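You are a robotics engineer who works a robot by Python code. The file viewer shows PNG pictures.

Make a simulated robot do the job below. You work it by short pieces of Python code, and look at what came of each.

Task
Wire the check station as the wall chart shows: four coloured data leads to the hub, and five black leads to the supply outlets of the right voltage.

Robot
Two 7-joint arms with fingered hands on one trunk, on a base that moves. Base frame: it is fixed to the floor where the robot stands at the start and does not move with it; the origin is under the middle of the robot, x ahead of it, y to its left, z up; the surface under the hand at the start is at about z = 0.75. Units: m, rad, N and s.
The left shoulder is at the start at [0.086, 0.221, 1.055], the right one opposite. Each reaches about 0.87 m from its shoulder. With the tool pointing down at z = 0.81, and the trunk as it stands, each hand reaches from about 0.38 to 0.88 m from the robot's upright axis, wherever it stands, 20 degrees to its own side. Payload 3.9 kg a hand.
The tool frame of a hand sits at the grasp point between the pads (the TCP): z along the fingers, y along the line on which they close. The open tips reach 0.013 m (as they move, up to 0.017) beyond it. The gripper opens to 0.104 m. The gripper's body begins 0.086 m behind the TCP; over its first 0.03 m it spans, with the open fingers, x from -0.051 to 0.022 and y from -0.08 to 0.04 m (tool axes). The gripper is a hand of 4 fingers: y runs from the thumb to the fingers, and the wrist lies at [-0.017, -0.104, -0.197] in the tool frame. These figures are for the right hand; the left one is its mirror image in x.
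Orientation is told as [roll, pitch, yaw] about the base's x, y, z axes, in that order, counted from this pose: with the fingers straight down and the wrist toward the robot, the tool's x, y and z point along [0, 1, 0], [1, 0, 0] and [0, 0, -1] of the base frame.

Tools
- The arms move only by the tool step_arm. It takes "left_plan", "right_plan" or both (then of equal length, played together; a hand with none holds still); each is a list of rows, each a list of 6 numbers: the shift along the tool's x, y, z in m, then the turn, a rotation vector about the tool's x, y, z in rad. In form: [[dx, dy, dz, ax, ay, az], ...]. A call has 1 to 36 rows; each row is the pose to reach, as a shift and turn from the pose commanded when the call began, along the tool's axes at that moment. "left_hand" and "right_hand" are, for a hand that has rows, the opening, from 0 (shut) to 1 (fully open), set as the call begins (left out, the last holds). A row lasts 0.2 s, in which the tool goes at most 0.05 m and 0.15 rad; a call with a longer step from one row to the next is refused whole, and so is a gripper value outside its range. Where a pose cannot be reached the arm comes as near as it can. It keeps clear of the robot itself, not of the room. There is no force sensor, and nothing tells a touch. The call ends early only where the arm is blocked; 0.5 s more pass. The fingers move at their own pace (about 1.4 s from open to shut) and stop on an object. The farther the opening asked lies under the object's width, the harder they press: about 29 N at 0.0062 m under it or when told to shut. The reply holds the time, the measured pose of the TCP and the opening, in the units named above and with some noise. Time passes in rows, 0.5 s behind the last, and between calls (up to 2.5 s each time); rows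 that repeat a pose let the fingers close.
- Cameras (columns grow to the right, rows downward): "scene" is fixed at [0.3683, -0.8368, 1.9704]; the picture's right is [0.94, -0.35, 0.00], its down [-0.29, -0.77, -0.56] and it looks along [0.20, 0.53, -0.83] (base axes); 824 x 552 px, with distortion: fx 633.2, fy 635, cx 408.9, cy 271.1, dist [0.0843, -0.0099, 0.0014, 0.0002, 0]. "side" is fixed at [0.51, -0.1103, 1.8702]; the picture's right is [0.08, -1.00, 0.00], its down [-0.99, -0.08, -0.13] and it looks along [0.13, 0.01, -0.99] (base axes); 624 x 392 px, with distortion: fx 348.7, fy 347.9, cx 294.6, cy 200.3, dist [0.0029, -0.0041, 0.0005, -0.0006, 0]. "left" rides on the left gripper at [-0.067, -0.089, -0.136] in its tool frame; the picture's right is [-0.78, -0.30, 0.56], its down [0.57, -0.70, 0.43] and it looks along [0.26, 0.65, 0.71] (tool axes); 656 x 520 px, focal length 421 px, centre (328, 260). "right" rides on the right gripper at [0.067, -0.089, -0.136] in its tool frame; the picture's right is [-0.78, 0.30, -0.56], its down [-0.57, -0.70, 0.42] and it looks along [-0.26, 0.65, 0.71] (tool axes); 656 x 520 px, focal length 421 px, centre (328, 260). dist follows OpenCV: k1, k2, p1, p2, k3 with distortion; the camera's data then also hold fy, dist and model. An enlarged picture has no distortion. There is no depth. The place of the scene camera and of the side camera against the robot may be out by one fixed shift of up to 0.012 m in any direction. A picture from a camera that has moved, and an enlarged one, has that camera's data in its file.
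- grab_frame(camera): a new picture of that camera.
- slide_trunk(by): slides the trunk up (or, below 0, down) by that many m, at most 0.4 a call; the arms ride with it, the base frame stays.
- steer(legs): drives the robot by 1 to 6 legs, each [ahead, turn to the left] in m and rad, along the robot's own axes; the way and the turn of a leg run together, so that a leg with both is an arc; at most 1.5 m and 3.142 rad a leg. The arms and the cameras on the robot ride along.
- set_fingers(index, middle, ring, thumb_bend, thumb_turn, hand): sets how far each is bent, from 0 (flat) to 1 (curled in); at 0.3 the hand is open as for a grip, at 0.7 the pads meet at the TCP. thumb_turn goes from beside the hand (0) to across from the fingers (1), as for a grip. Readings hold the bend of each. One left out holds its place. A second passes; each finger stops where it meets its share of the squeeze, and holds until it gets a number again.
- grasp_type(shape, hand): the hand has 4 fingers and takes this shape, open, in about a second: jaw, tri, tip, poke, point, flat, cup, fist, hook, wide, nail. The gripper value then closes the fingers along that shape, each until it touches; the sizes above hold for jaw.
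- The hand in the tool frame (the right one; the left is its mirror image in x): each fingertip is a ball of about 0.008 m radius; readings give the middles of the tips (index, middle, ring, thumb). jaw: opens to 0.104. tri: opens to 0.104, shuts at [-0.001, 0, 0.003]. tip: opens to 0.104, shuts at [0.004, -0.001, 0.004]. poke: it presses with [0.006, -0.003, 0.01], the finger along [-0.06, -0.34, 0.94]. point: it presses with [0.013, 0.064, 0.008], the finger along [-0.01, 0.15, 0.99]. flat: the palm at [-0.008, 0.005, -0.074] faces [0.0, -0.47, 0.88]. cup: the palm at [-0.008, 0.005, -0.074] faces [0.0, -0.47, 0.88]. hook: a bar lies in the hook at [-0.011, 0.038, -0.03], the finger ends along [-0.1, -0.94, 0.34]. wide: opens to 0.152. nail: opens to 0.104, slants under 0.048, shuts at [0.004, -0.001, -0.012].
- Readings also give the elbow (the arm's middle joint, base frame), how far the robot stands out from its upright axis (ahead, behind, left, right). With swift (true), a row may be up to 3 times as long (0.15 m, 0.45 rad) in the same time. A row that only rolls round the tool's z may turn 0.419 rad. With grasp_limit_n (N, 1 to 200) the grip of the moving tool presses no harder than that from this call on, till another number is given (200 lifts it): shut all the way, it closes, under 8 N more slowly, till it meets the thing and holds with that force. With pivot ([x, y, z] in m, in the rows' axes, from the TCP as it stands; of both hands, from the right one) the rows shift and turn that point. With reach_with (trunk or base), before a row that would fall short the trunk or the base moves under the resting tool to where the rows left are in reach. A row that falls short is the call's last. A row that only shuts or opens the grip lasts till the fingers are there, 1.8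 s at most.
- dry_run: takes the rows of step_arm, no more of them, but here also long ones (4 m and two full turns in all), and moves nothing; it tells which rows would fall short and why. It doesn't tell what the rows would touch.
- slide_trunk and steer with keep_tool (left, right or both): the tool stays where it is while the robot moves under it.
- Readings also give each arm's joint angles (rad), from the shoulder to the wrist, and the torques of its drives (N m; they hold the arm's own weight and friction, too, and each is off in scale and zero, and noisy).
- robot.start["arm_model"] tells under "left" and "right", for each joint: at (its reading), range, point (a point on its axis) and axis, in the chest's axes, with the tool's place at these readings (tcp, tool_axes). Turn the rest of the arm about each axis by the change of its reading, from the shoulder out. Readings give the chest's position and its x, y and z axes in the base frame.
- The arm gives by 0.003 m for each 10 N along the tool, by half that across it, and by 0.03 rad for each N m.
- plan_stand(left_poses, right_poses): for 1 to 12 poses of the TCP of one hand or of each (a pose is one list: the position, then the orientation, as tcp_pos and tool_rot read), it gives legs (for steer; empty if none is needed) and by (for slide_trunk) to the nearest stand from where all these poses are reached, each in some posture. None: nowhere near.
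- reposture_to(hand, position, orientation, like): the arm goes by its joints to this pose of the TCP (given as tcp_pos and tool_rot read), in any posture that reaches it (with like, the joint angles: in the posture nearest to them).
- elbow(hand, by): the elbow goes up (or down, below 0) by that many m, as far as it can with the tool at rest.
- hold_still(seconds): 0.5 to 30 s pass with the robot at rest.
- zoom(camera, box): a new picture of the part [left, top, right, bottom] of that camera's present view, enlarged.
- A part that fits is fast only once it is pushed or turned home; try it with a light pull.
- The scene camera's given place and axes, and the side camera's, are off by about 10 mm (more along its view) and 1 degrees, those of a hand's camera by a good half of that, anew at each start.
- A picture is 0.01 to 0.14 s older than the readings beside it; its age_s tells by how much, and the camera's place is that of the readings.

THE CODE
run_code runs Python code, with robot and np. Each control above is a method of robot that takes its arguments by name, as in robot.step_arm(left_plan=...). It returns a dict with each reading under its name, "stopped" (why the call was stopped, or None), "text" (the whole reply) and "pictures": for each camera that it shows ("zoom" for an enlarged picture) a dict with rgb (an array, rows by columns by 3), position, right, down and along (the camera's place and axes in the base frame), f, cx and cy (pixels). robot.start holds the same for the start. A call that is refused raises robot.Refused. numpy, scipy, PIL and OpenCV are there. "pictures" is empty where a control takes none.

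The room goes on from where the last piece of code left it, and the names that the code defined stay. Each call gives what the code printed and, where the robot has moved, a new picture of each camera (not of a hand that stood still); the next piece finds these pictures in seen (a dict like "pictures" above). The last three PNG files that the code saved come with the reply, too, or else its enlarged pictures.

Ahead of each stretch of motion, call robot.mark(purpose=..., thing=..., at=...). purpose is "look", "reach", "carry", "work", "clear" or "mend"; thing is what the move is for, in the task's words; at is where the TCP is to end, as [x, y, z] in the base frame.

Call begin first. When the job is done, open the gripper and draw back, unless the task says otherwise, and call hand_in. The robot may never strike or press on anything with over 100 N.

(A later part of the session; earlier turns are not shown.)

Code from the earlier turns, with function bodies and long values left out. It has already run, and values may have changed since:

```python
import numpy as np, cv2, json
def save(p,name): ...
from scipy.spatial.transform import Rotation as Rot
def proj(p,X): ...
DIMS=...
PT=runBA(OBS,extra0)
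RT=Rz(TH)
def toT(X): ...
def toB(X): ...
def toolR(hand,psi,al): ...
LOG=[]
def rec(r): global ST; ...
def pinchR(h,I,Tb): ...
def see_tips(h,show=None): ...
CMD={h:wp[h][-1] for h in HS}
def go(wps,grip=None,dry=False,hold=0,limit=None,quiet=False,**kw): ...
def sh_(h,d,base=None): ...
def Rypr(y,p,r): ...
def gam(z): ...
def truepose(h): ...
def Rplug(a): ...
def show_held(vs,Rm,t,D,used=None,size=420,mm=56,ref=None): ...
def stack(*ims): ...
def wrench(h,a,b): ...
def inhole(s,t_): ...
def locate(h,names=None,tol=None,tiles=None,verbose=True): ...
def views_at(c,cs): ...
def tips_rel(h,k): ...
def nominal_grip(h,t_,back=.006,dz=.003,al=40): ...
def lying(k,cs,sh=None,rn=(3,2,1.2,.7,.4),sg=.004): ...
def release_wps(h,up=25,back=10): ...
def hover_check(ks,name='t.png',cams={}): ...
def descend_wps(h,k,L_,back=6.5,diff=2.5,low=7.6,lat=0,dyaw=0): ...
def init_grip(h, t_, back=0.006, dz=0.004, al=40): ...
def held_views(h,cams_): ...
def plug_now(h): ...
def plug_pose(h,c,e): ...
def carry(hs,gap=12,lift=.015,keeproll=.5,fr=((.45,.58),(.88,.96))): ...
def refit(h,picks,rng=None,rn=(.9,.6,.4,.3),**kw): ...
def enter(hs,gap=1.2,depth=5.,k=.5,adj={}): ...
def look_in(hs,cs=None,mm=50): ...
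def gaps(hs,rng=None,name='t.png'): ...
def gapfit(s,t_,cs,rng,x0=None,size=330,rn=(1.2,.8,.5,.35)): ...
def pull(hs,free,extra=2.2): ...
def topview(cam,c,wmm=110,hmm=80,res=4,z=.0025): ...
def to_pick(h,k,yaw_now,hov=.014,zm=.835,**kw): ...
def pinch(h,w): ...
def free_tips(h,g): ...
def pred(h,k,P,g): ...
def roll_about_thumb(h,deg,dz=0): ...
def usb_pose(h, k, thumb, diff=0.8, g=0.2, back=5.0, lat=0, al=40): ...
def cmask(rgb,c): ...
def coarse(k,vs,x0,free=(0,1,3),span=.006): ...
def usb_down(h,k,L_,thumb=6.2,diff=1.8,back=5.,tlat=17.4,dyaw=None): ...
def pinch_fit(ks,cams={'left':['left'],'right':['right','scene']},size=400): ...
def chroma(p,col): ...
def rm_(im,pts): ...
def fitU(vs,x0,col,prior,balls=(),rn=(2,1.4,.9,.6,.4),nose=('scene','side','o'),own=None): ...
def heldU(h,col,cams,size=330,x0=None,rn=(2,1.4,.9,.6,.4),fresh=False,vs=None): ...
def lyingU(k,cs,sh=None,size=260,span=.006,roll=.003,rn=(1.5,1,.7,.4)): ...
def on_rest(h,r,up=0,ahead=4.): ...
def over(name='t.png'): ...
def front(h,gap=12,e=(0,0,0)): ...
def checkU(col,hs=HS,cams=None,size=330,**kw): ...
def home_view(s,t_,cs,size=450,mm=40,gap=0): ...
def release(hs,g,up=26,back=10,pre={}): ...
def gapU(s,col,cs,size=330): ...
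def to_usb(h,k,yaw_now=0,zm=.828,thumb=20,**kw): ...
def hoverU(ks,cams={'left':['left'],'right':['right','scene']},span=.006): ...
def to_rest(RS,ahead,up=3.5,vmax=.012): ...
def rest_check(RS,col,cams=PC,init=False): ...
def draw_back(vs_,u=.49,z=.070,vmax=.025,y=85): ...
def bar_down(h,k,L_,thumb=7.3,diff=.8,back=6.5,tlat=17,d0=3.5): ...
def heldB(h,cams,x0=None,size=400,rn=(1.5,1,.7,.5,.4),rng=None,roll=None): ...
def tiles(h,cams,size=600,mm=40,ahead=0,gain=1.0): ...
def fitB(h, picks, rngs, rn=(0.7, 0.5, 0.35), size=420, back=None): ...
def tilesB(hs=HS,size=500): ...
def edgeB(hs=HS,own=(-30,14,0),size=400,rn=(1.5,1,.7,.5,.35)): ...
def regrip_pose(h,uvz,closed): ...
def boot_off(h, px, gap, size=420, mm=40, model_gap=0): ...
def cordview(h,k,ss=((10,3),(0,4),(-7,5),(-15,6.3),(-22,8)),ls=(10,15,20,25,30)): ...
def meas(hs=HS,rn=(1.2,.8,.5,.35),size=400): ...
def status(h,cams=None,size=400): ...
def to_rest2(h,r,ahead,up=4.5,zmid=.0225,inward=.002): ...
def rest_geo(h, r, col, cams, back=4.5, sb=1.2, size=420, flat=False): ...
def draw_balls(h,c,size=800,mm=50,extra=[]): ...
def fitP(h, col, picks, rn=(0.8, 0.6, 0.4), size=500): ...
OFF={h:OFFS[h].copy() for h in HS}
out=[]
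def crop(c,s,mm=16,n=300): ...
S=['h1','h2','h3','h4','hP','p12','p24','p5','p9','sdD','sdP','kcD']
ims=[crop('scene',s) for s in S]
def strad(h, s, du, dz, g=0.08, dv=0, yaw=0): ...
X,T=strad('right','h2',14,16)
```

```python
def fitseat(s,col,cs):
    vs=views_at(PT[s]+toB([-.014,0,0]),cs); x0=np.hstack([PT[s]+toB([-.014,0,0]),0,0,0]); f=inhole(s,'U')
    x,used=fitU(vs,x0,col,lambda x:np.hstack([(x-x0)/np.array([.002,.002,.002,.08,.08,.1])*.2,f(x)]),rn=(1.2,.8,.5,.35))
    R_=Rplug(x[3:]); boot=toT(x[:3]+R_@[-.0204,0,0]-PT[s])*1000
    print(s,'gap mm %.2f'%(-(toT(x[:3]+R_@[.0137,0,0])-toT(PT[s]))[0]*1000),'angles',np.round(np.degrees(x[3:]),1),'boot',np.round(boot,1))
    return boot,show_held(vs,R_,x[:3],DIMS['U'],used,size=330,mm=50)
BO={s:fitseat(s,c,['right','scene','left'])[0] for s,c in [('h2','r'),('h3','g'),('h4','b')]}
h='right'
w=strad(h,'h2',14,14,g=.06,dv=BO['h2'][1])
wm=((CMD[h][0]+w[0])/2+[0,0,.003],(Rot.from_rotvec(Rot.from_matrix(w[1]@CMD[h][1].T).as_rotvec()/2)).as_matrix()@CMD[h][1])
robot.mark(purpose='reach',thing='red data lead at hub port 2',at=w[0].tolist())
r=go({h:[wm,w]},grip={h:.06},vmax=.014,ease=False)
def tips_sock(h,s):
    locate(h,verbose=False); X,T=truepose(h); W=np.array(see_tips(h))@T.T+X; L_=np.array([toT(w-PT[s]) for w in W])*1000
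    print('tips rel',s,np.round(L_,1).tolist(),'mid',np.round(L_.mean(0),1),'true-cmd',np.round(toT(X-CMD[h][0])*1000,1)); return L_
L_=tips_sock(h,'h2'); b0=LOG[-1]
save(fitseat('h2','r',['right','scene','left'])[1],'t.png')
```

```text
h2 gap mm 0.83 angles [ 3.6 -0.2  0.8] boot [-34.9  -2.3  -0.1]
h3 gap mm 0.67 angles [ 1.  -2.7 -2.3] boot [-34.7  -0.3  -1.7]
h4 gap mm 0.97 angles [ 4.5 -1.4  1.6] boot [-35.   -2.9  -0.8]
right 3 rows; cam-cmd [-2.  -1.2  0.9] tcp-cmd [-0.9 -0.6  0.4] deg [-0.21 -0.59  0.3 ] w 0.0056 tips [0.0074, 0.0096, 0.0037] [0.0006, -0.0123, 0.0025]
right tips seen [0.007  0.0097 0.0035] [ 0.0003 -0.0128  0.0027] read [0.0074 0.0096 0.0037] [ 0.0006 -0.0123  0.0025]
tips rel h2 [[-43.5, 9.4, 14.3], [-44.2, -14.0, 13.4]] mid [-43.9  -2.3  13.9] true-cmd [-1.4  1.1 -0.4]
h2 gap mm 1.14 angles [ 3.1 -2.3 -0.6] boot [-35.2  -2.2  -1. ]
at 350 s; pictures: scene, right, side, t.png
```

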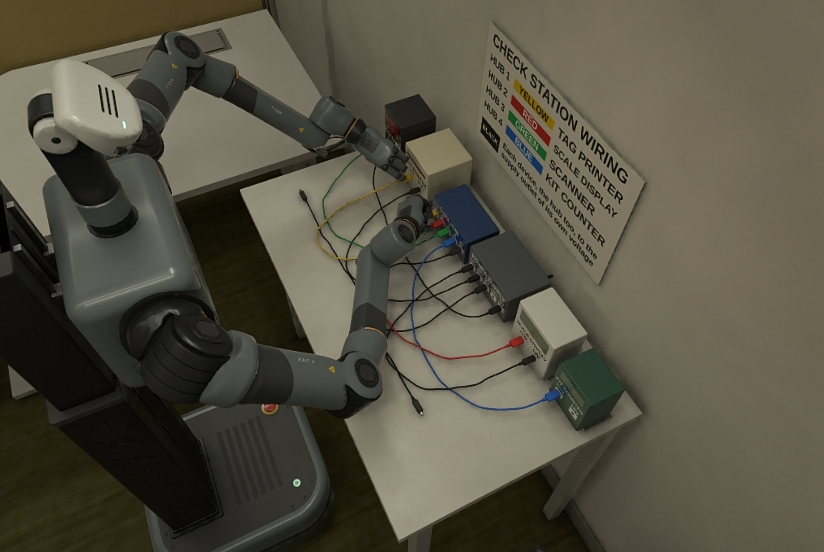

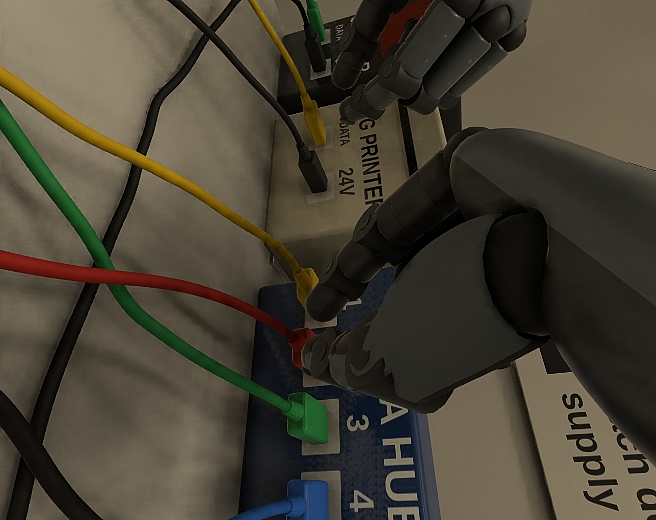

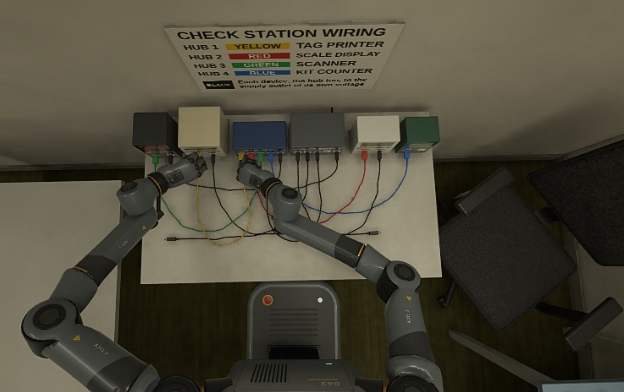

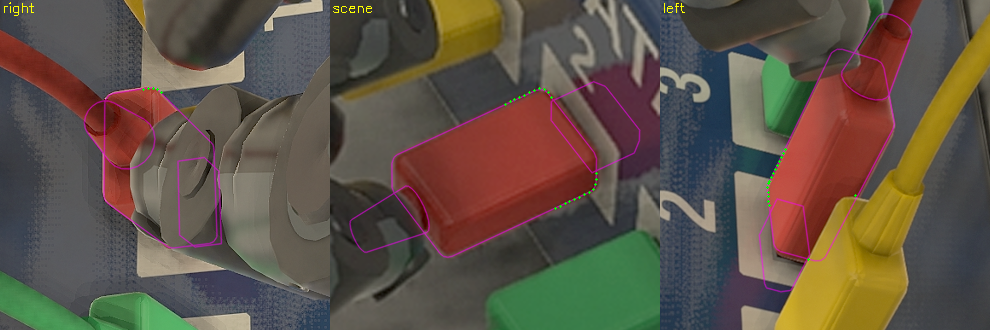

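```python
wp=[sh_(h,[2,0,-9]),sh_(h,[4.5,0,-13.5]),sh_(h,[9,.3,-13.7]),sh_(h,[14.5,1.2,-13.7])]
robot.mark(purpose='work',thing='red data lead at hub port 2',at=wp[-1][0].tolist())
r=go({h:wp},vmax=.006,ease=False)
L_=tips_sock(h,'h2'); print('F',np.round(wrench(h,b0,LOG[-1])[0],1))
save(stack(fitseat('h2','r',['right','scene','left'])[1],np.hstack([crop(c,'h2',n=330) for c in ['scene','left']])),'t.png')
```

```text
right 5 rows; cam-cmd [-6.4  1.  -0.9] tcp-cmd [-5.2  1.3 -2. ] deg [-0.12 -0.36  0.32] w 0.0063 tips [0.0074, 0.0096, 0.0037] [0.001, -0.0129, 0.0034]
right tips seen [0.0068 0.01   0.0032] [ 0.0008 -0.0133  0.0035] read [0.0074 0.0096 0.0037] [ 0.001  -0.0129  0.0034]
tips rel h2 [[-32.8, 12.8, 0.3], [-33.4, -11.1, -2.1]] mid [-33.1   0.9  -0.9] true-cmd [-5.2  3.1 -1.1]
F [ 3.2 -1.4  1.7]
h2 gap mm 0.87 angles [-1.7  9.1 -1.2] boot [-34.5   1.1   4. ]
at 351 s; pictures: scene, right, side, t.png
```

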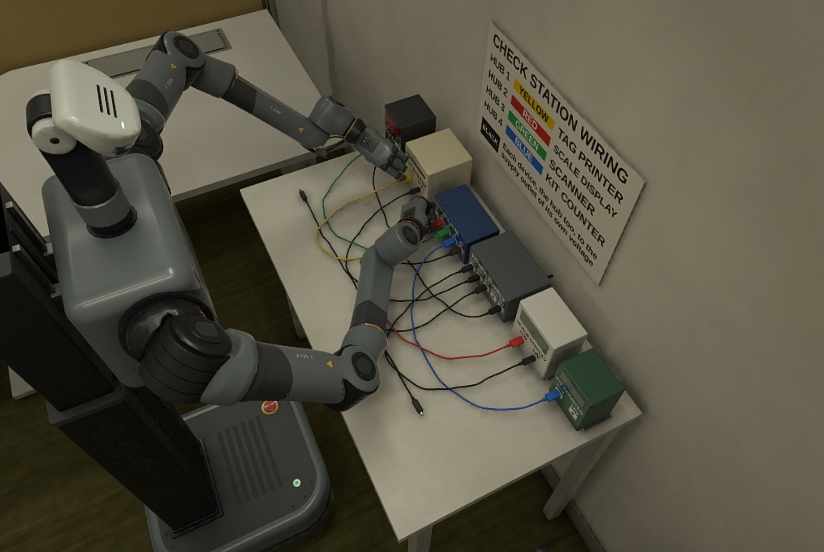

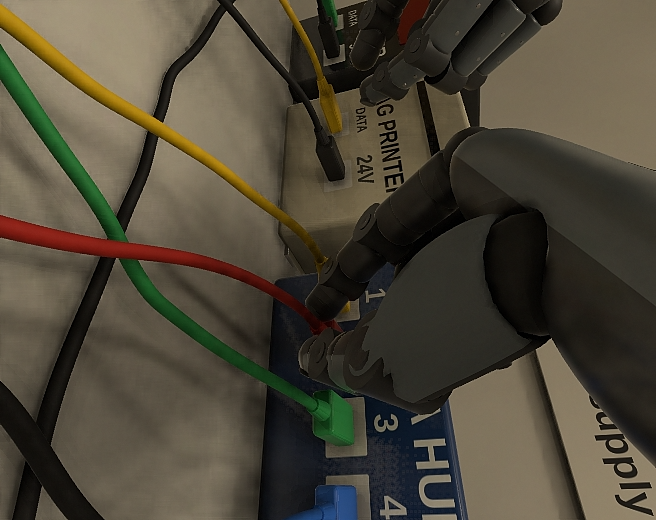

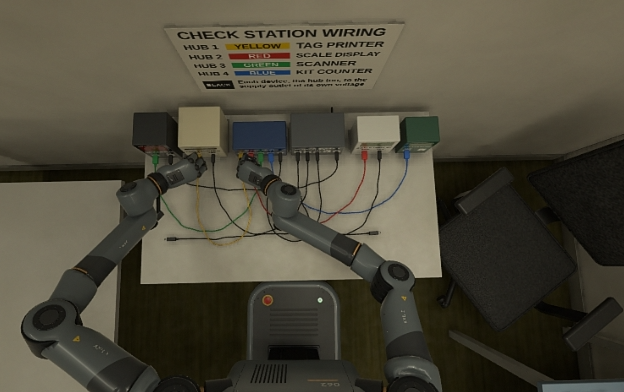

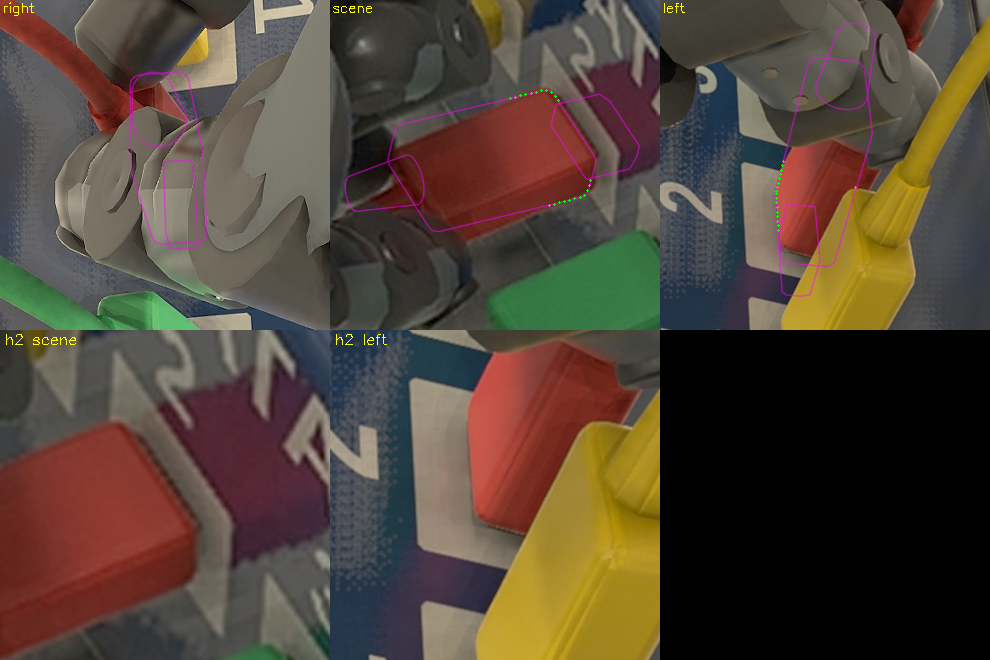

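```python
wp=[sh_(h,[4,-1.2,1.2])]
robot.mark(purpose='work',thing='red data lead at hub port 2',at=wp[-1][0].tolist())
r=go({h:wp},vmax=.003,ease=False)
L_=tips_sock(h,'h2'); print('F',np.round(wrench(h,b0,LOG[-1])[0],1))
save(stack(home_view('h2','U',['right','scene','left'],size=330),np.hstack([crop(c,'h2',n=330) for c in ['scene','left']])),'t.png')
```

```text
right 2 rows; cam-cmd [-8.3  2.5 -0.4] tcp-cmd [-6.6  1.6 -0.2] deg [-0.03 -0.24  0.28] w 0.0074 tips [0.0074, 0.0096, 0.0037] [0.001, -0.0129, 0.0034]
right tips seen [0.0068 0.0101 0.0031] [ 0.0009 -0.014   0.004 ] read [0.0074 0.0096 0.0037] [ 0.001  -0.0129  0.0034]
tips rel h2 [[-32.1, 11.6, 2.2], [-32.6, -13.1, -1.0]] mid [-32.3  -0.8   0.6] true-cmd [-8.4  2.9 -0.5]
F [10.1 -0.4  1.7]
at 352 s; pictures: scene, side, t.png
```

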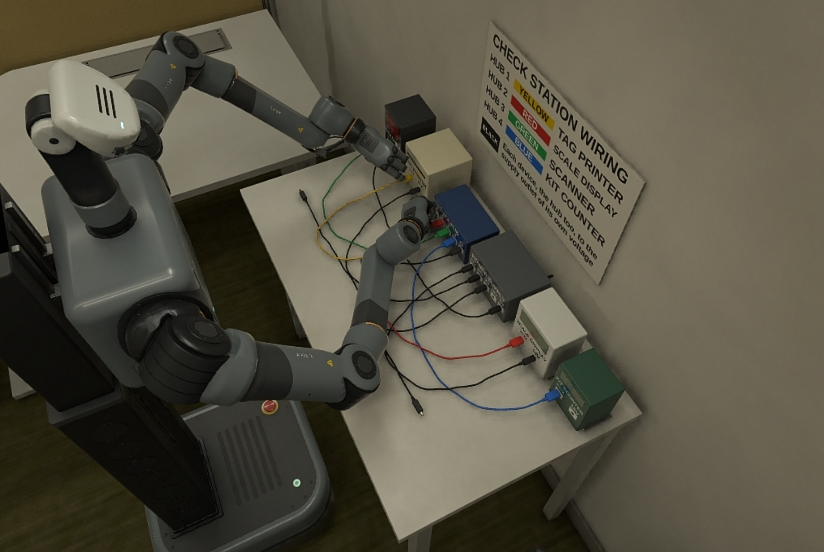

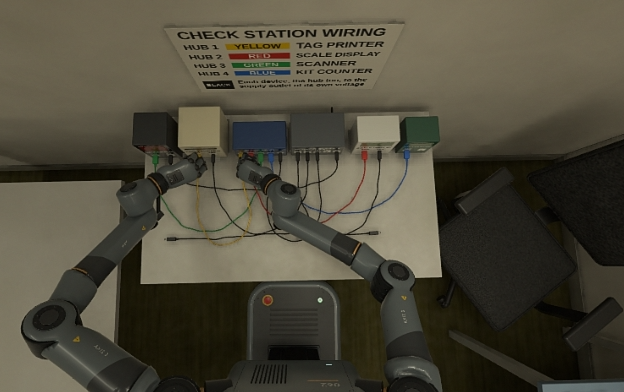

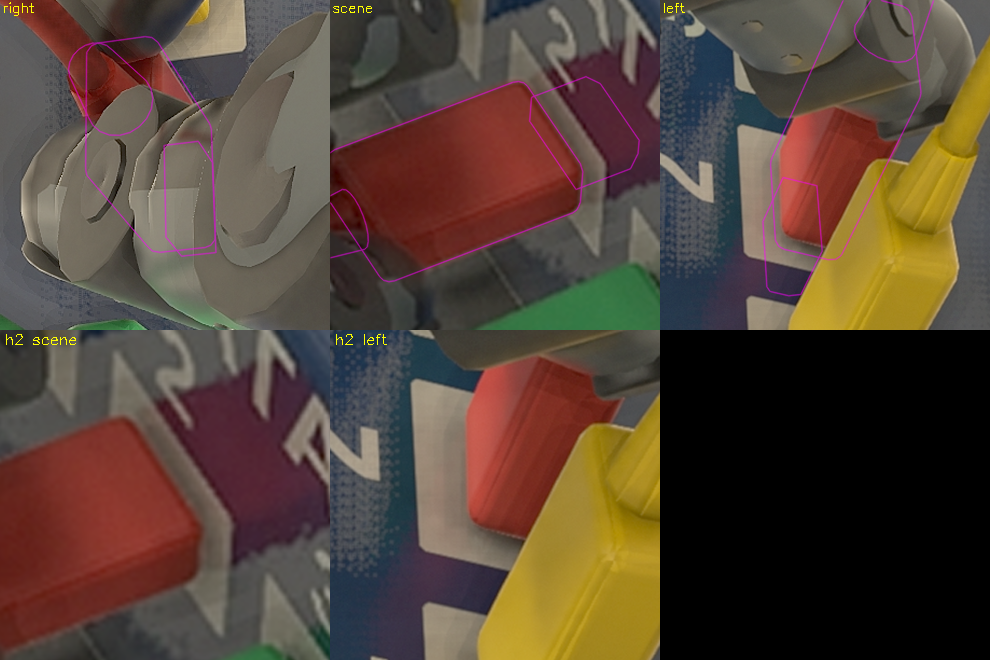

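```python
w=strad(h,'h3',13,14,g=.06,dv=BO['h3'][1])
wp=[sh_(h,[-9,1.2,0]),sh_(h,[-16,2,1]),sh_(h,[-19,1,14]),w]
robot.mark(purpose='reach',thing='green data lead at hub port 3',at=w[0].tolist())
r=go({h:wp},vmax=.012,ease=False)
L_=tips_sock(h,'h3'); b0=LOG[-1]
save(stack(fitseat('h2','r',['right','scene','left'])[1],np.hstack([crop(c,s,n=330) for c,s in [('scene','h2'),('left','h2'),('scene','h3')]])),'t.png')
```

```text
right 7 rows; cam-cmd [-2.3 -0.2 -1.3] tcp-cmd [-2.6 -0.7  0. ] deg [-0.21 -0.51  0.15] w 0.0069 tips [0.0074, 0.0096, 0.0037] [-0.0001, -0.0123, 0.0029]
right tips seen [0.0069 0.0101 0.0031] [-0.     -0.0127  0.0032] read [0.0074 0.0096 0.0037] [-0.0001 -0.0123  0.0029]
tips rel h3 [[-42.7, 12.1, 14.5], [-42.8, -11.7, 13.1]] mid [-42.8   0.2  13.8] true-cmd [-1.6  1.3 -0.5]
h2 gap mm 0.51 angles [-2.8  1.2 -0.4] boot [-34.6   2.1   0.1]
at 354 s; pictures: scene, right, side, t.png
```

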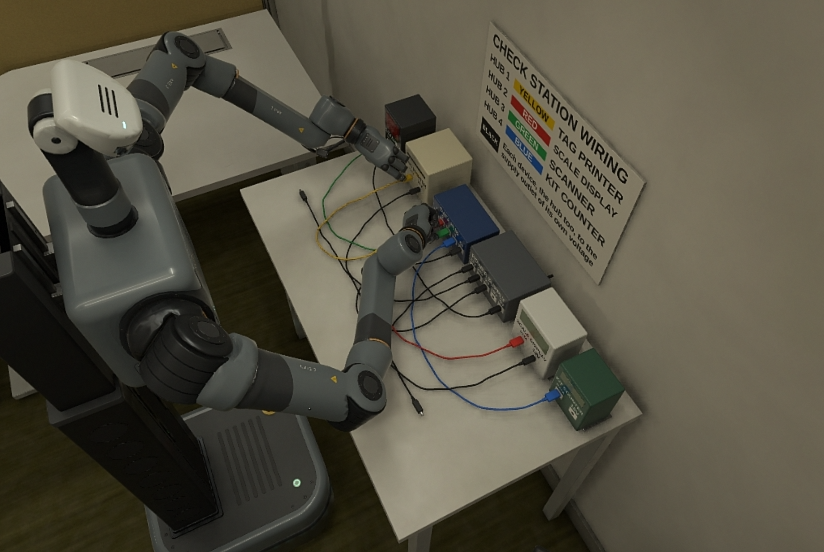

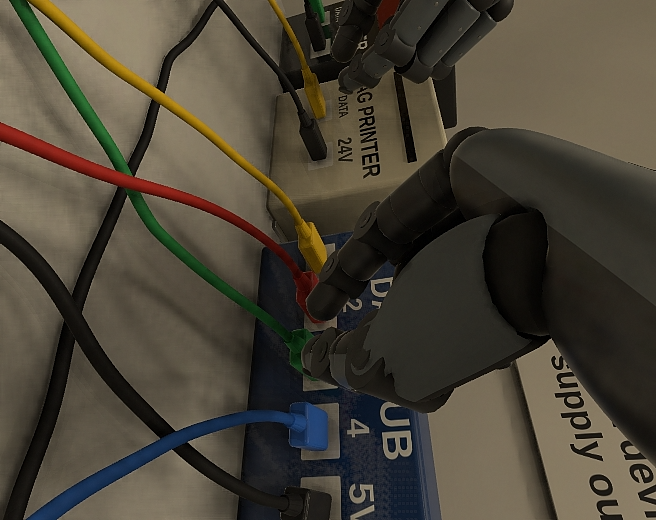

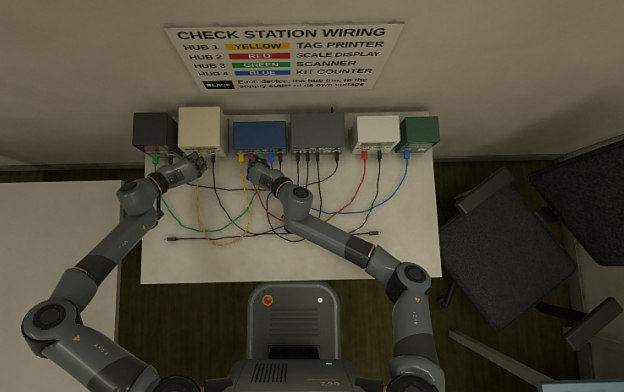

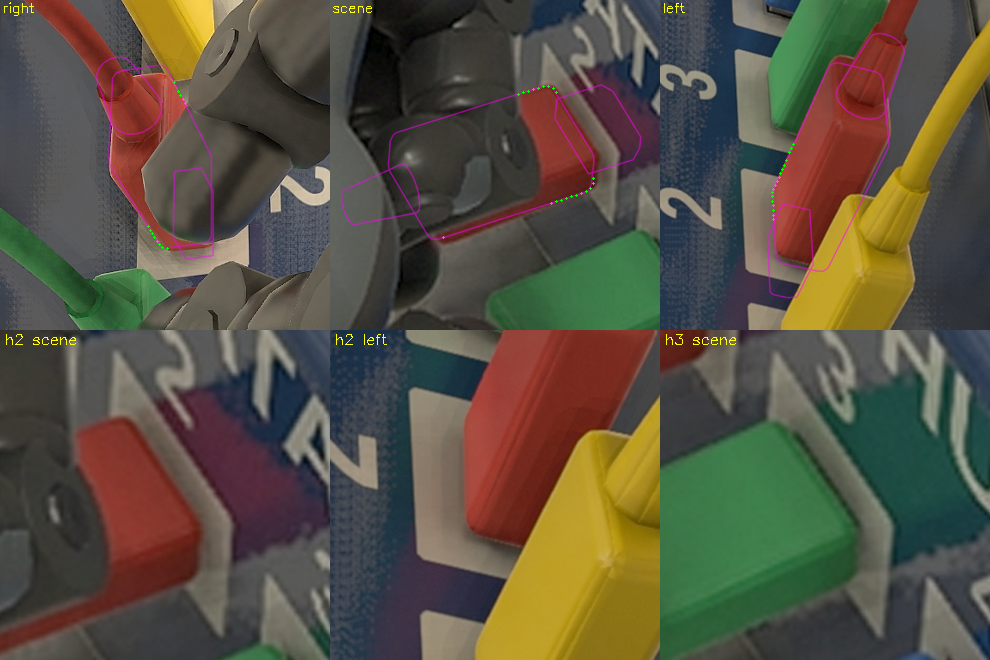

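```python
wp=[sh_(h,[1,-.4,-9]),sh_(h,[3.5,-.6,-13.5]),sh_(h,[8,-.9,-13.7]),sh_(h,[13,-1.6,-13.2]),sh_(h,[17.8,-1.9,-12.7])]
robot.mark(purpose='work',thing='green data lead at hub port 3',at=wp[-1][0].tolist())
r=go({h:wp},vmax=.006,ease=False)
L_=tips_sock(h,'h3'); print('F',np.round(wrench(h,b0,LOG[-1])[0],1))
save(stack(home_view('h3','U',['right','scene','left'],size=330),np.hstack([crop(c,'h3',n=330) for c in ['scene','left']])),'t.png')
```

```text
right 6 rows; cam-cmd [-8.4  3.8  2.5] tcp-cmd [-8.4  3.7  1.8] deg [-0.04 -0.27  0.5 ] w 0.0063 tips [0.0085, 0.0095, 0.0037] [0.0019, -0.014, 0.0029]
right tips seen [0.0068 0.0091 0.0033] [ 0.0015 -0.0155  0.0036] read [0.0085 0.0095 0.0037] [ 0.0019 -0.014   0.0029]
tips rel h3 [[-31.1, 13.2, 3.1], [-32.6, -11.7, 0.0]] mid [-31.8   0.7   1.5] true-cmd [-7.7  5.3  1. ]
F [14.7  1.5 -1.9]
at 355 s; pictures: scene, right, side, t.png
```

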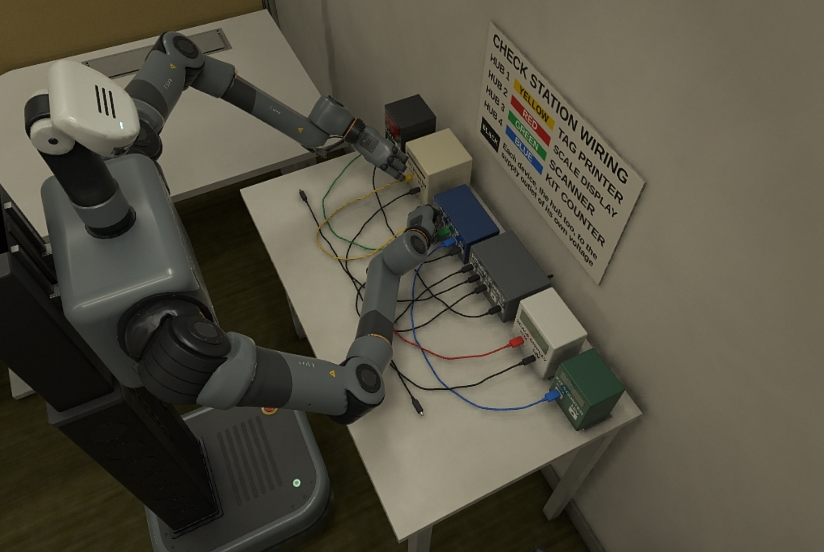

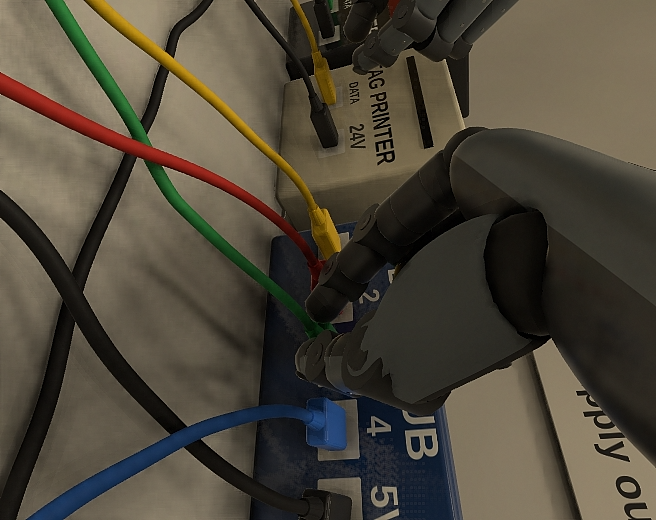

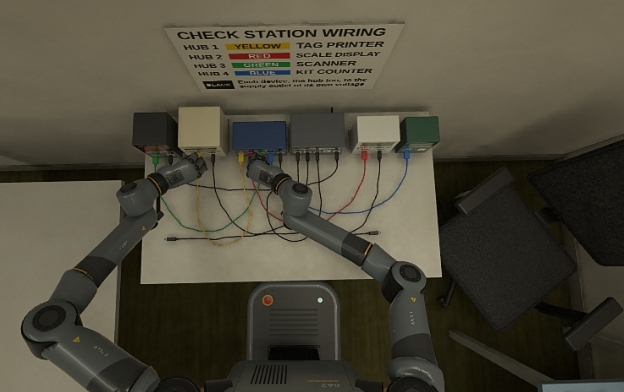

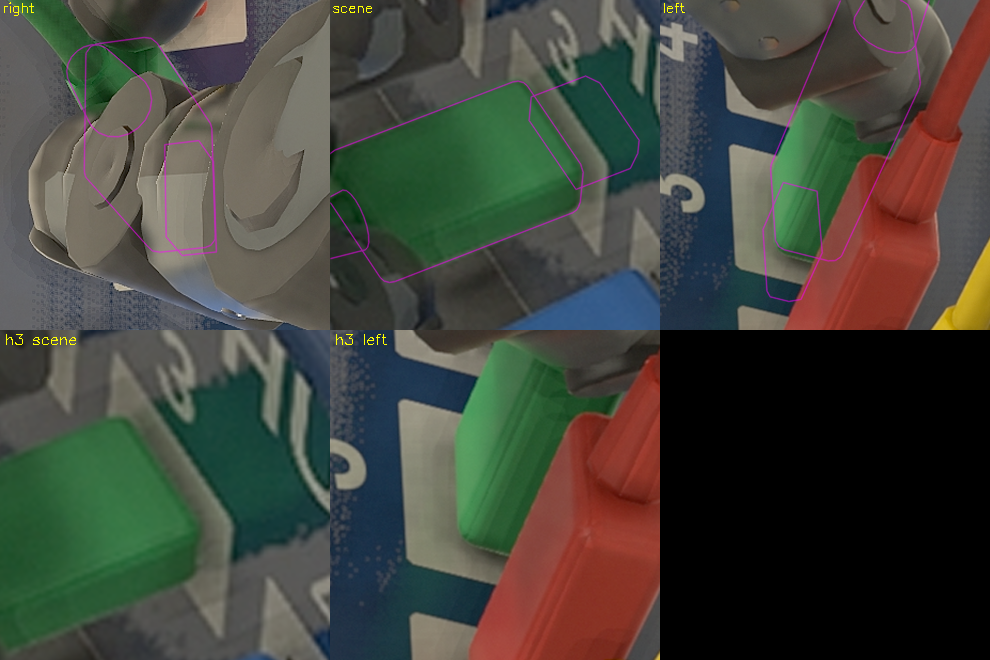

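```python
w=strad(h,'h4',13,14,g=.06,dv=BO['h4'][1])
wp=[sh_(h,[-9,1.6,0]),sh_(h,[-17,2.2,1]),sh_(h,[-20,1.8,14]),w]
robot.mark(purpose='reach',thing='blue data lead at hub port 4',at=w[0].tolist())
r=go({h:wp},vmax=.012,ease=False)
L_=tips_sock(h,'h4'); b0=LOG[-1]
save(stack(fitseat('h3','g',['right','scene','left'])[1],np.hstack([crop(c,s,n=330) for c,s in [('scene','h3'),('left','h3'),('scene','h4')]])),'t.png')
```

```text
right 8 rows; cam-cmd [-3.1  0.1 -0.5] tcp-cmd [-2.7 -0.6 -1.6] deg [-0.1  -0.49  0.24] w 0.006 tips [0.0083, 0.0112, 0.0049] [-0.0001, -0.0119, 0.0025]
right tips seen [0.0067 0.0109 0.0045] [-0.0002 -0.0125  0.0028] read [0.0083 0.0112 0.0049] [-0.0001 -0.0119  0.0025]
tips rel h4 [[-42.1, 10.3, 13.3], [-43.4, -14.1, 13.0]] mid [-42.8  -1.9  13.1] true-cmd [-2.1  1.4 -1.1]
h3 gap mm 0.22 angles [-3.1 -1.4  1.3] boot [-34.3   2.1  -0.8]
at 357 s; pictures: scene, right, side, t.png
```

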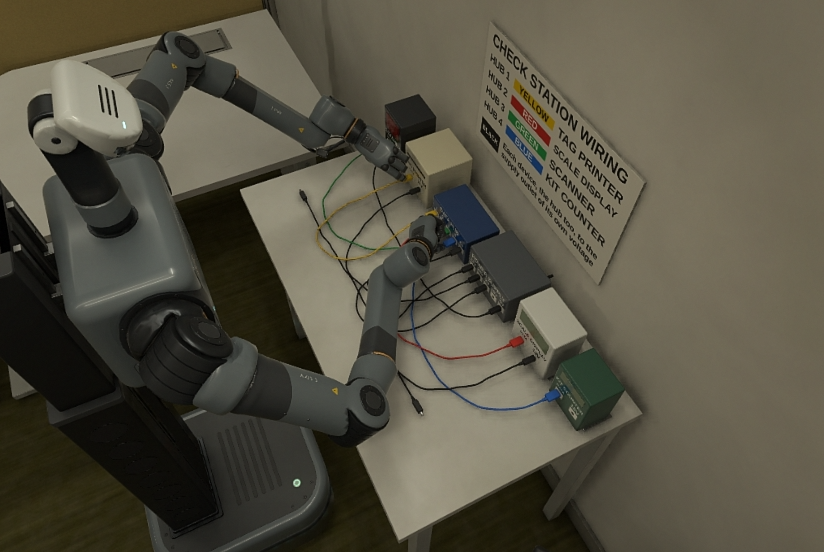

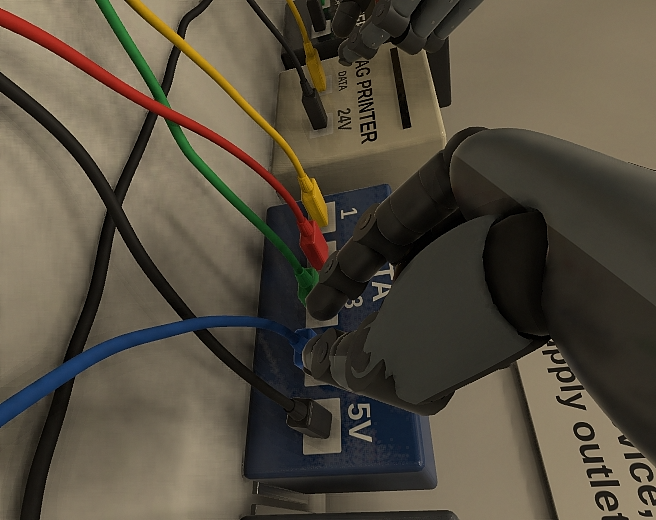

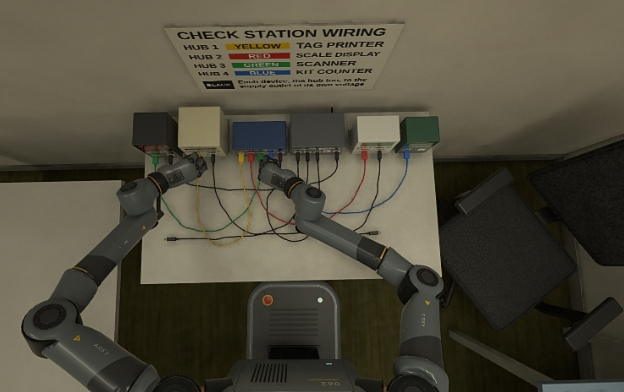

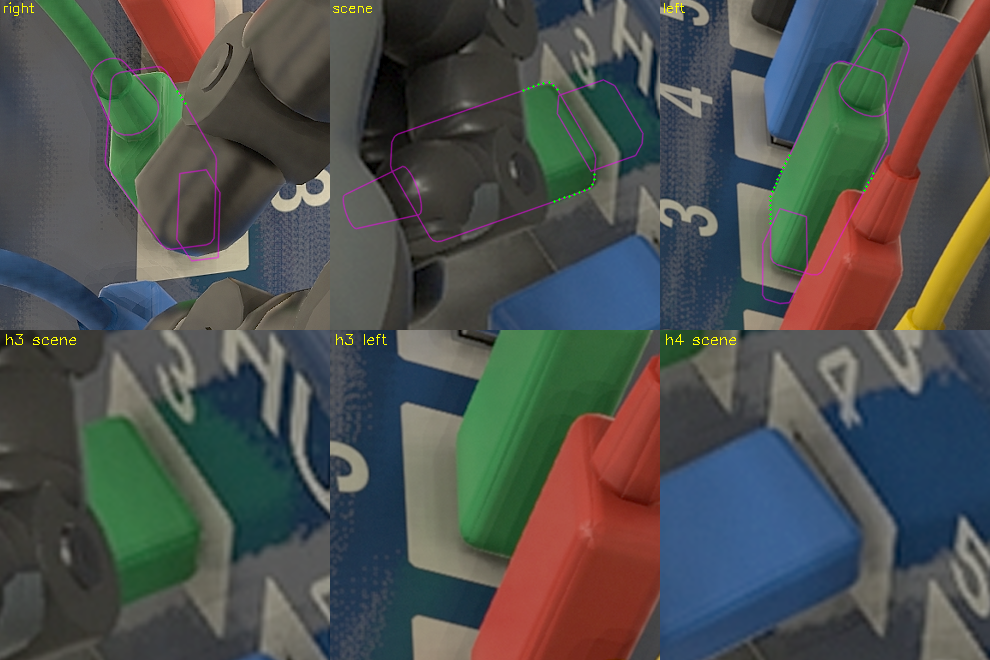

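```python
wp=[sh_(h,[1,-.8,-9]),sh_(h,[3.5,-1,-13.3]),sh_(h,[8,-1,-13.5]),sh_(h,[13,-.8,-13.2]),sh_(h,[17.6,-.7,-12.9])]
robot.mark(purpose='work',thing='blue data lead at hub port 4',at=wp[-1][0].tolist())
r=go({h:wp},vmax=.006,ease=False)
L_=tips_sock(h,'h4'); print('F',np.round(wrench(h,b0,LOG[-1])[0],1))
save(stack(home_view('h4','U',['right','scene','left'],size=330),np.hstack([crop(c,'h4',n=330) for c in ['scene','left']])),'t.png')
```

```text
right 5 rows; cam-cmd [-8.8  1.2  0.3] tcp-cmd [-6.6  2.5  0.8] deg [-0.09 -0.4   0.24] w 0.0064 tips [0.0083, 0.0112, 0.0049] [0.0018, -0.016, 0.0032]
right tips seen [0.0069 0.0114 0.0042] [ 0.0023 -0.0156  0.0032] read [0.0083 0.0112 0.0049] [ 0.0018 -0.016   0.0032]
tips rel h4 [[-30.0, 11.9, 2.2], [-33.4, -15.1, -0.8]] mid [-31.7  -1.6   0.7] true-cmd [-7.4  3.2  0.6]
F [7.5 0.1 0.1]
at 359 s; pictures: scene, right, side, t.png
```

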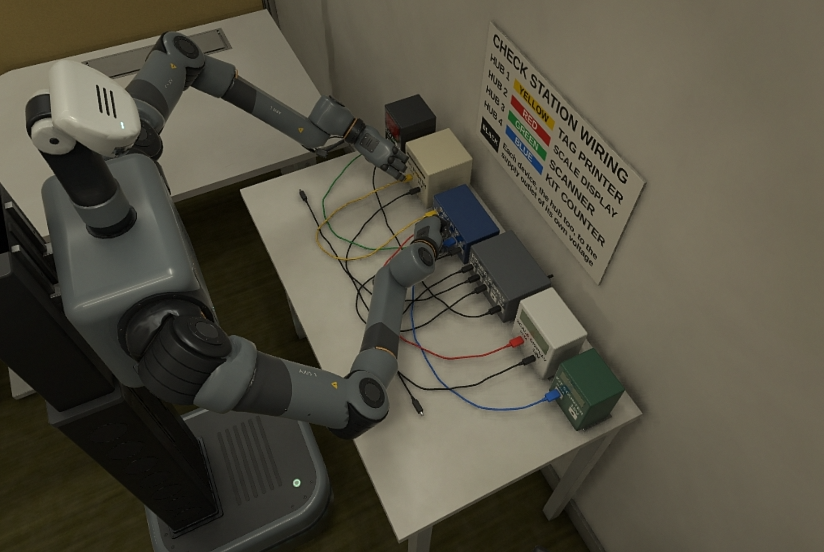

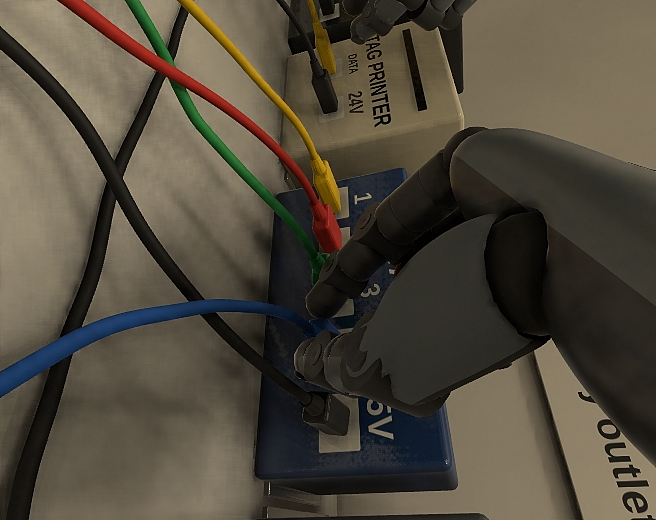

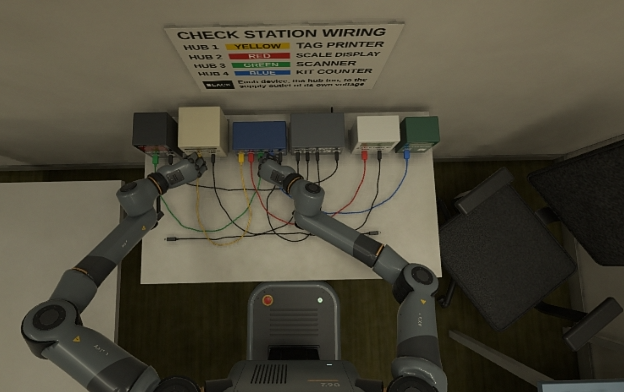

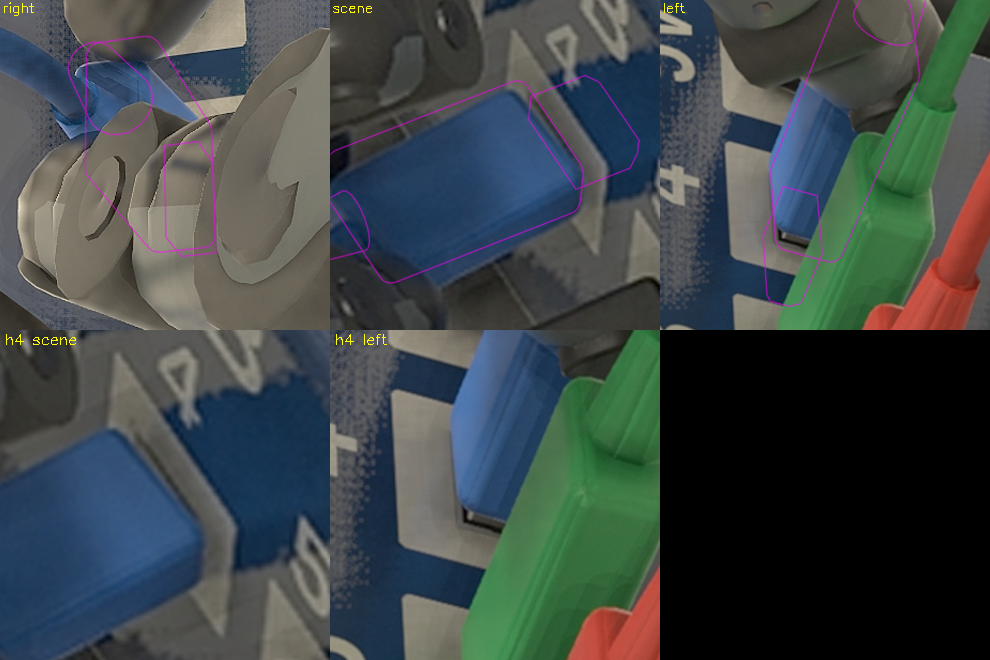

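```python
wp=[sh_(h,[-1,2.5,0]),sh_(h,[0,4.5,-.3])]
robot.mark(purpose='work',thing='blue data lead at hub port 4',at=wp[-1][0].tolist())
r=go({h:wp},vmax=.003,ease=False)
L_=tips_sock(h,'h4'); print('F',np.round(wrench(h,b0,LOG[-1])[0],1))
save(stack(home_view('h4','U',['right','scene','left'],size=330),np.hstack([crop(c,'h4',n=330) for c in ['scene','left']])),'t.png')
```

```text
right 2 rows; cam-cmd [-8.2  0.4 -0.6] tcp-cmd [-6.7 -0.7  0.2] deg [-0.21 -0.25  0.16] w 0.0074 tips [0.0086, 0.0086, 0.0045] [0.0034, -0.0154, 0.0026]
right tips seen [0.0068 0.0093 0.0032] [ 0.0029 -0.0161  0.0028] read [0.0086 0.0086 0.0045] [ 0.0034 -0.0154  0.0026]
tips rel h4 [[-30.0, 12.9, 1.6], [-33.3, -12.3, -1.9]] mid [-31.7   0.3  -0.2] true-cmd [-6.4  1.8 -0.1]
F [12.4  3.8 -1.1]
at 360 s; pictures: scene, side, t.png
```

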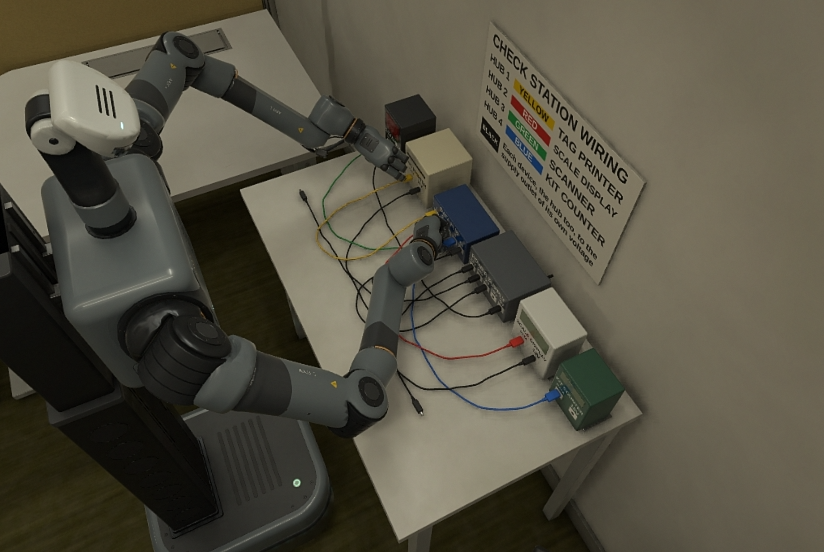

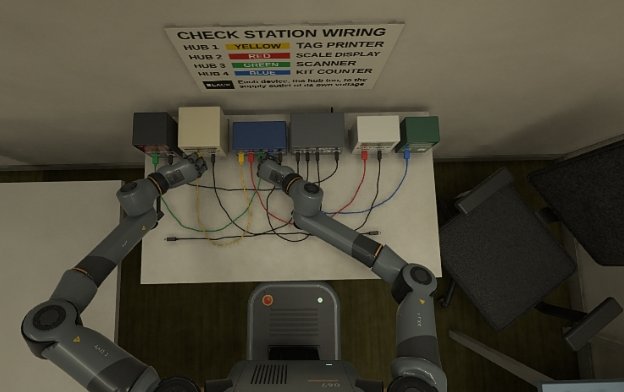

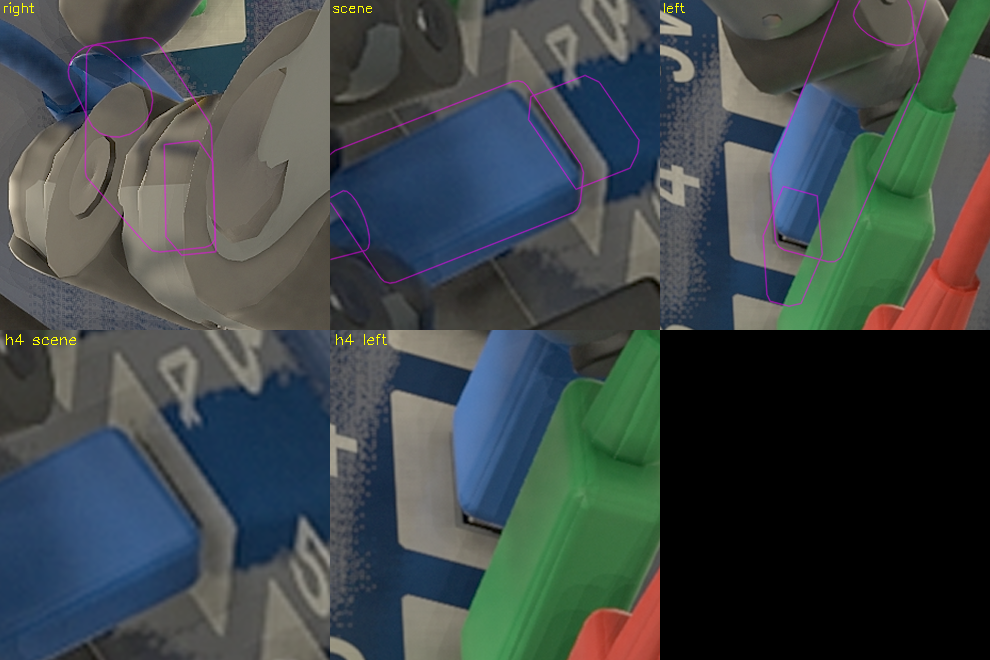

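```python
wp=[sh_(h,[-1.5,2.2,.8]),sh_(h,[.5,3.2,1.3])]
robot.mark(purpose='work',thing='blue data lead at hub port 4',at=wp[-1][0].tolist())
r=go({h:wp},vmax=.003,ease=False)
L_=tips_sock(h,'h4'); print('F',np.round(wrench(h,b0,LOG[-1])[0],1))
save(stack(home_view('h4','U',['right','scene','left'],size=330),np.hstack([crop(c,'h4',n=330) for c in ['scene','left']])),'t.png')
```

```text
right 2 rows; cam-cmd [-8.5 -1.1  0.6] tcp-cmd [-7.1 -0.4  0.7] deg [-0.19 -0.19  0.03] w 0.0088 tips [0.0071, 0.0076, 0.0022] [0.0034, -0.0154, 0.0026]
right tips seen [0.0071 0.0079 0.002 ] [ 0.003  -0.0161  0.0028] read [0.0071 0.0076 0.0022] [ 0.0034 -0.0154  0.0026]
tips rel h4 [[-31.6, 14.2, 3.5], [-33.6, -9.7, -0.4]] mid [-32.6   2.3   1.6] true-cmd [-7.2  1.1  0.2]
F [14.5  6.3 -1.6]
at 361 s; pictures: scene, side, t.png
```

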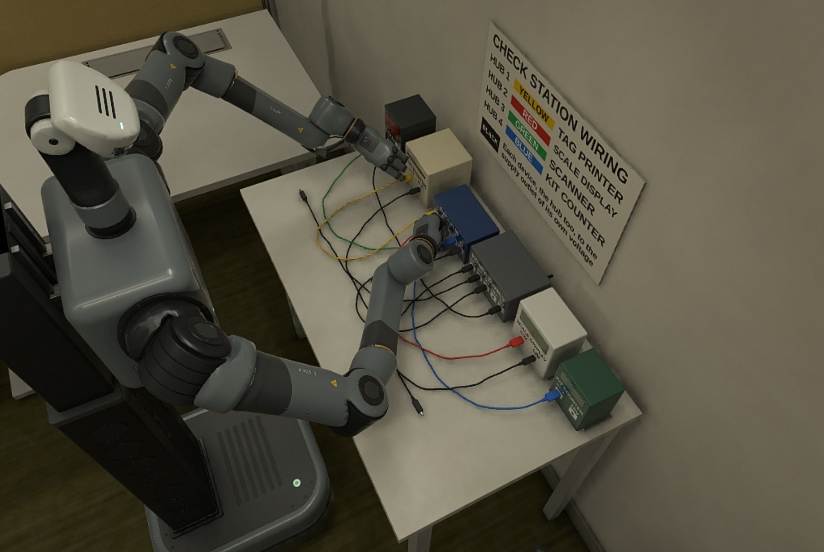

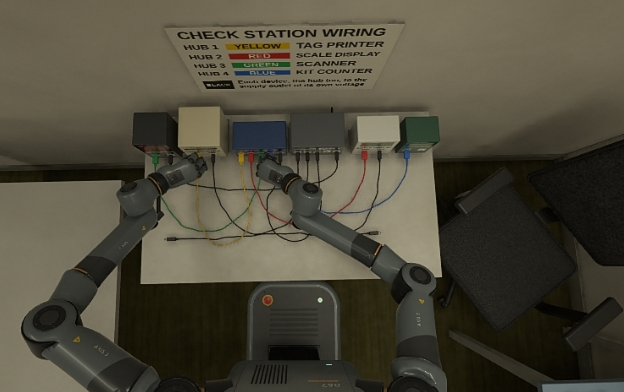

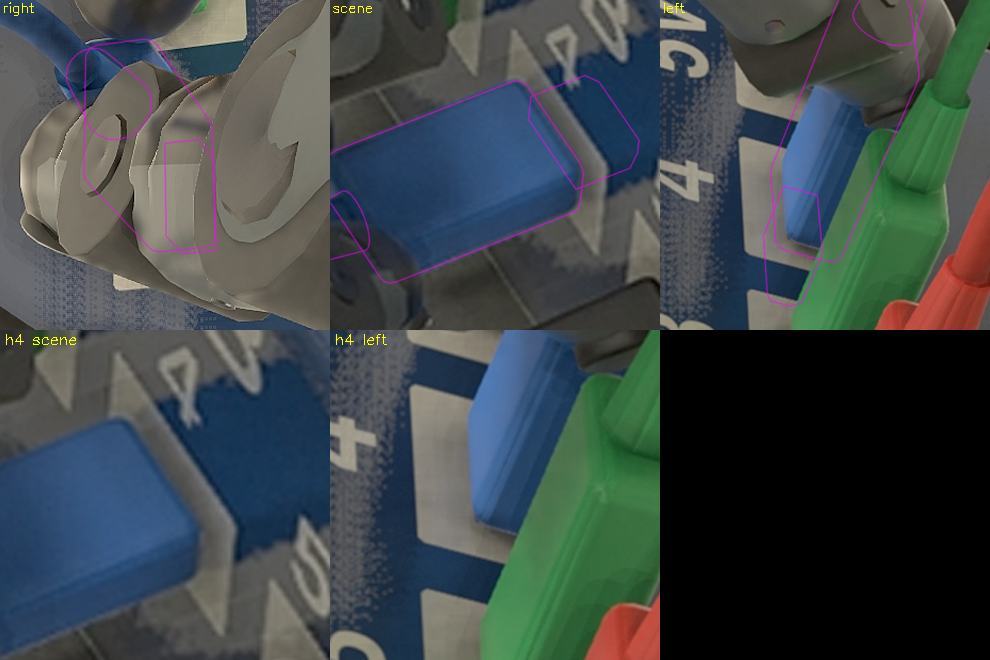

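```python
wp=[sh_(h,[-9,-2.4,-.3]),sh_(h,[-17,-3.4,.3]),sh_(h,[-22,-3.6,14]),sh_(h,[-30,-12,28])]
robot.mark(purpose='clear',thing='blue data lead at hub port 4',at=wp[-1][0].tolist())
r=go({h:wp},vmax=.012,ease=False)
locate(h,verbose=False)
for s,c in [('h1','y'),('h2','r'),('h3','g'),('h4','b')]: fitseat(s,c,['right','scene','left'])
save(stack(np.hstack([crop('scene',s) for s in ['h1','h2','h3','h4']]),np.hstack([crop('left',s) for s in ['h1','h2','h3','h4']]),np.hstack([crop('left',s) for s in ['hP','p12','p24','p5']])),'t.png')
```

```text
right 5 rows; cam-cmd [-2.2  2.9  0.3] tcp-cmd [-2.7  1.2  0.1] deg [-0.23 -0.47  0.26] w 0.0035 tips [0.0085, 0.0097, 0.004] [0.0003, -0.0115, 0.0034]
h1 gap mm 0.63 angles [ 1.   2.6 -4.6] boot [-34.7  -0.8   2. ]
h2 gap mm 0.52 angles [-0.4  0.  -1.7] boot [-34.6   0.    0.6]
h3 gap mm 0.36 angles [ 0.6  0.7 -2.2] boot [-34.5  -0.2   0.8]
h4 gap mm 0.29 angles [-0.4  0.4 -2.2] boot [-34.4   0.4   0.6]
at 362 s; pictures: scene, right, side, t.png
```

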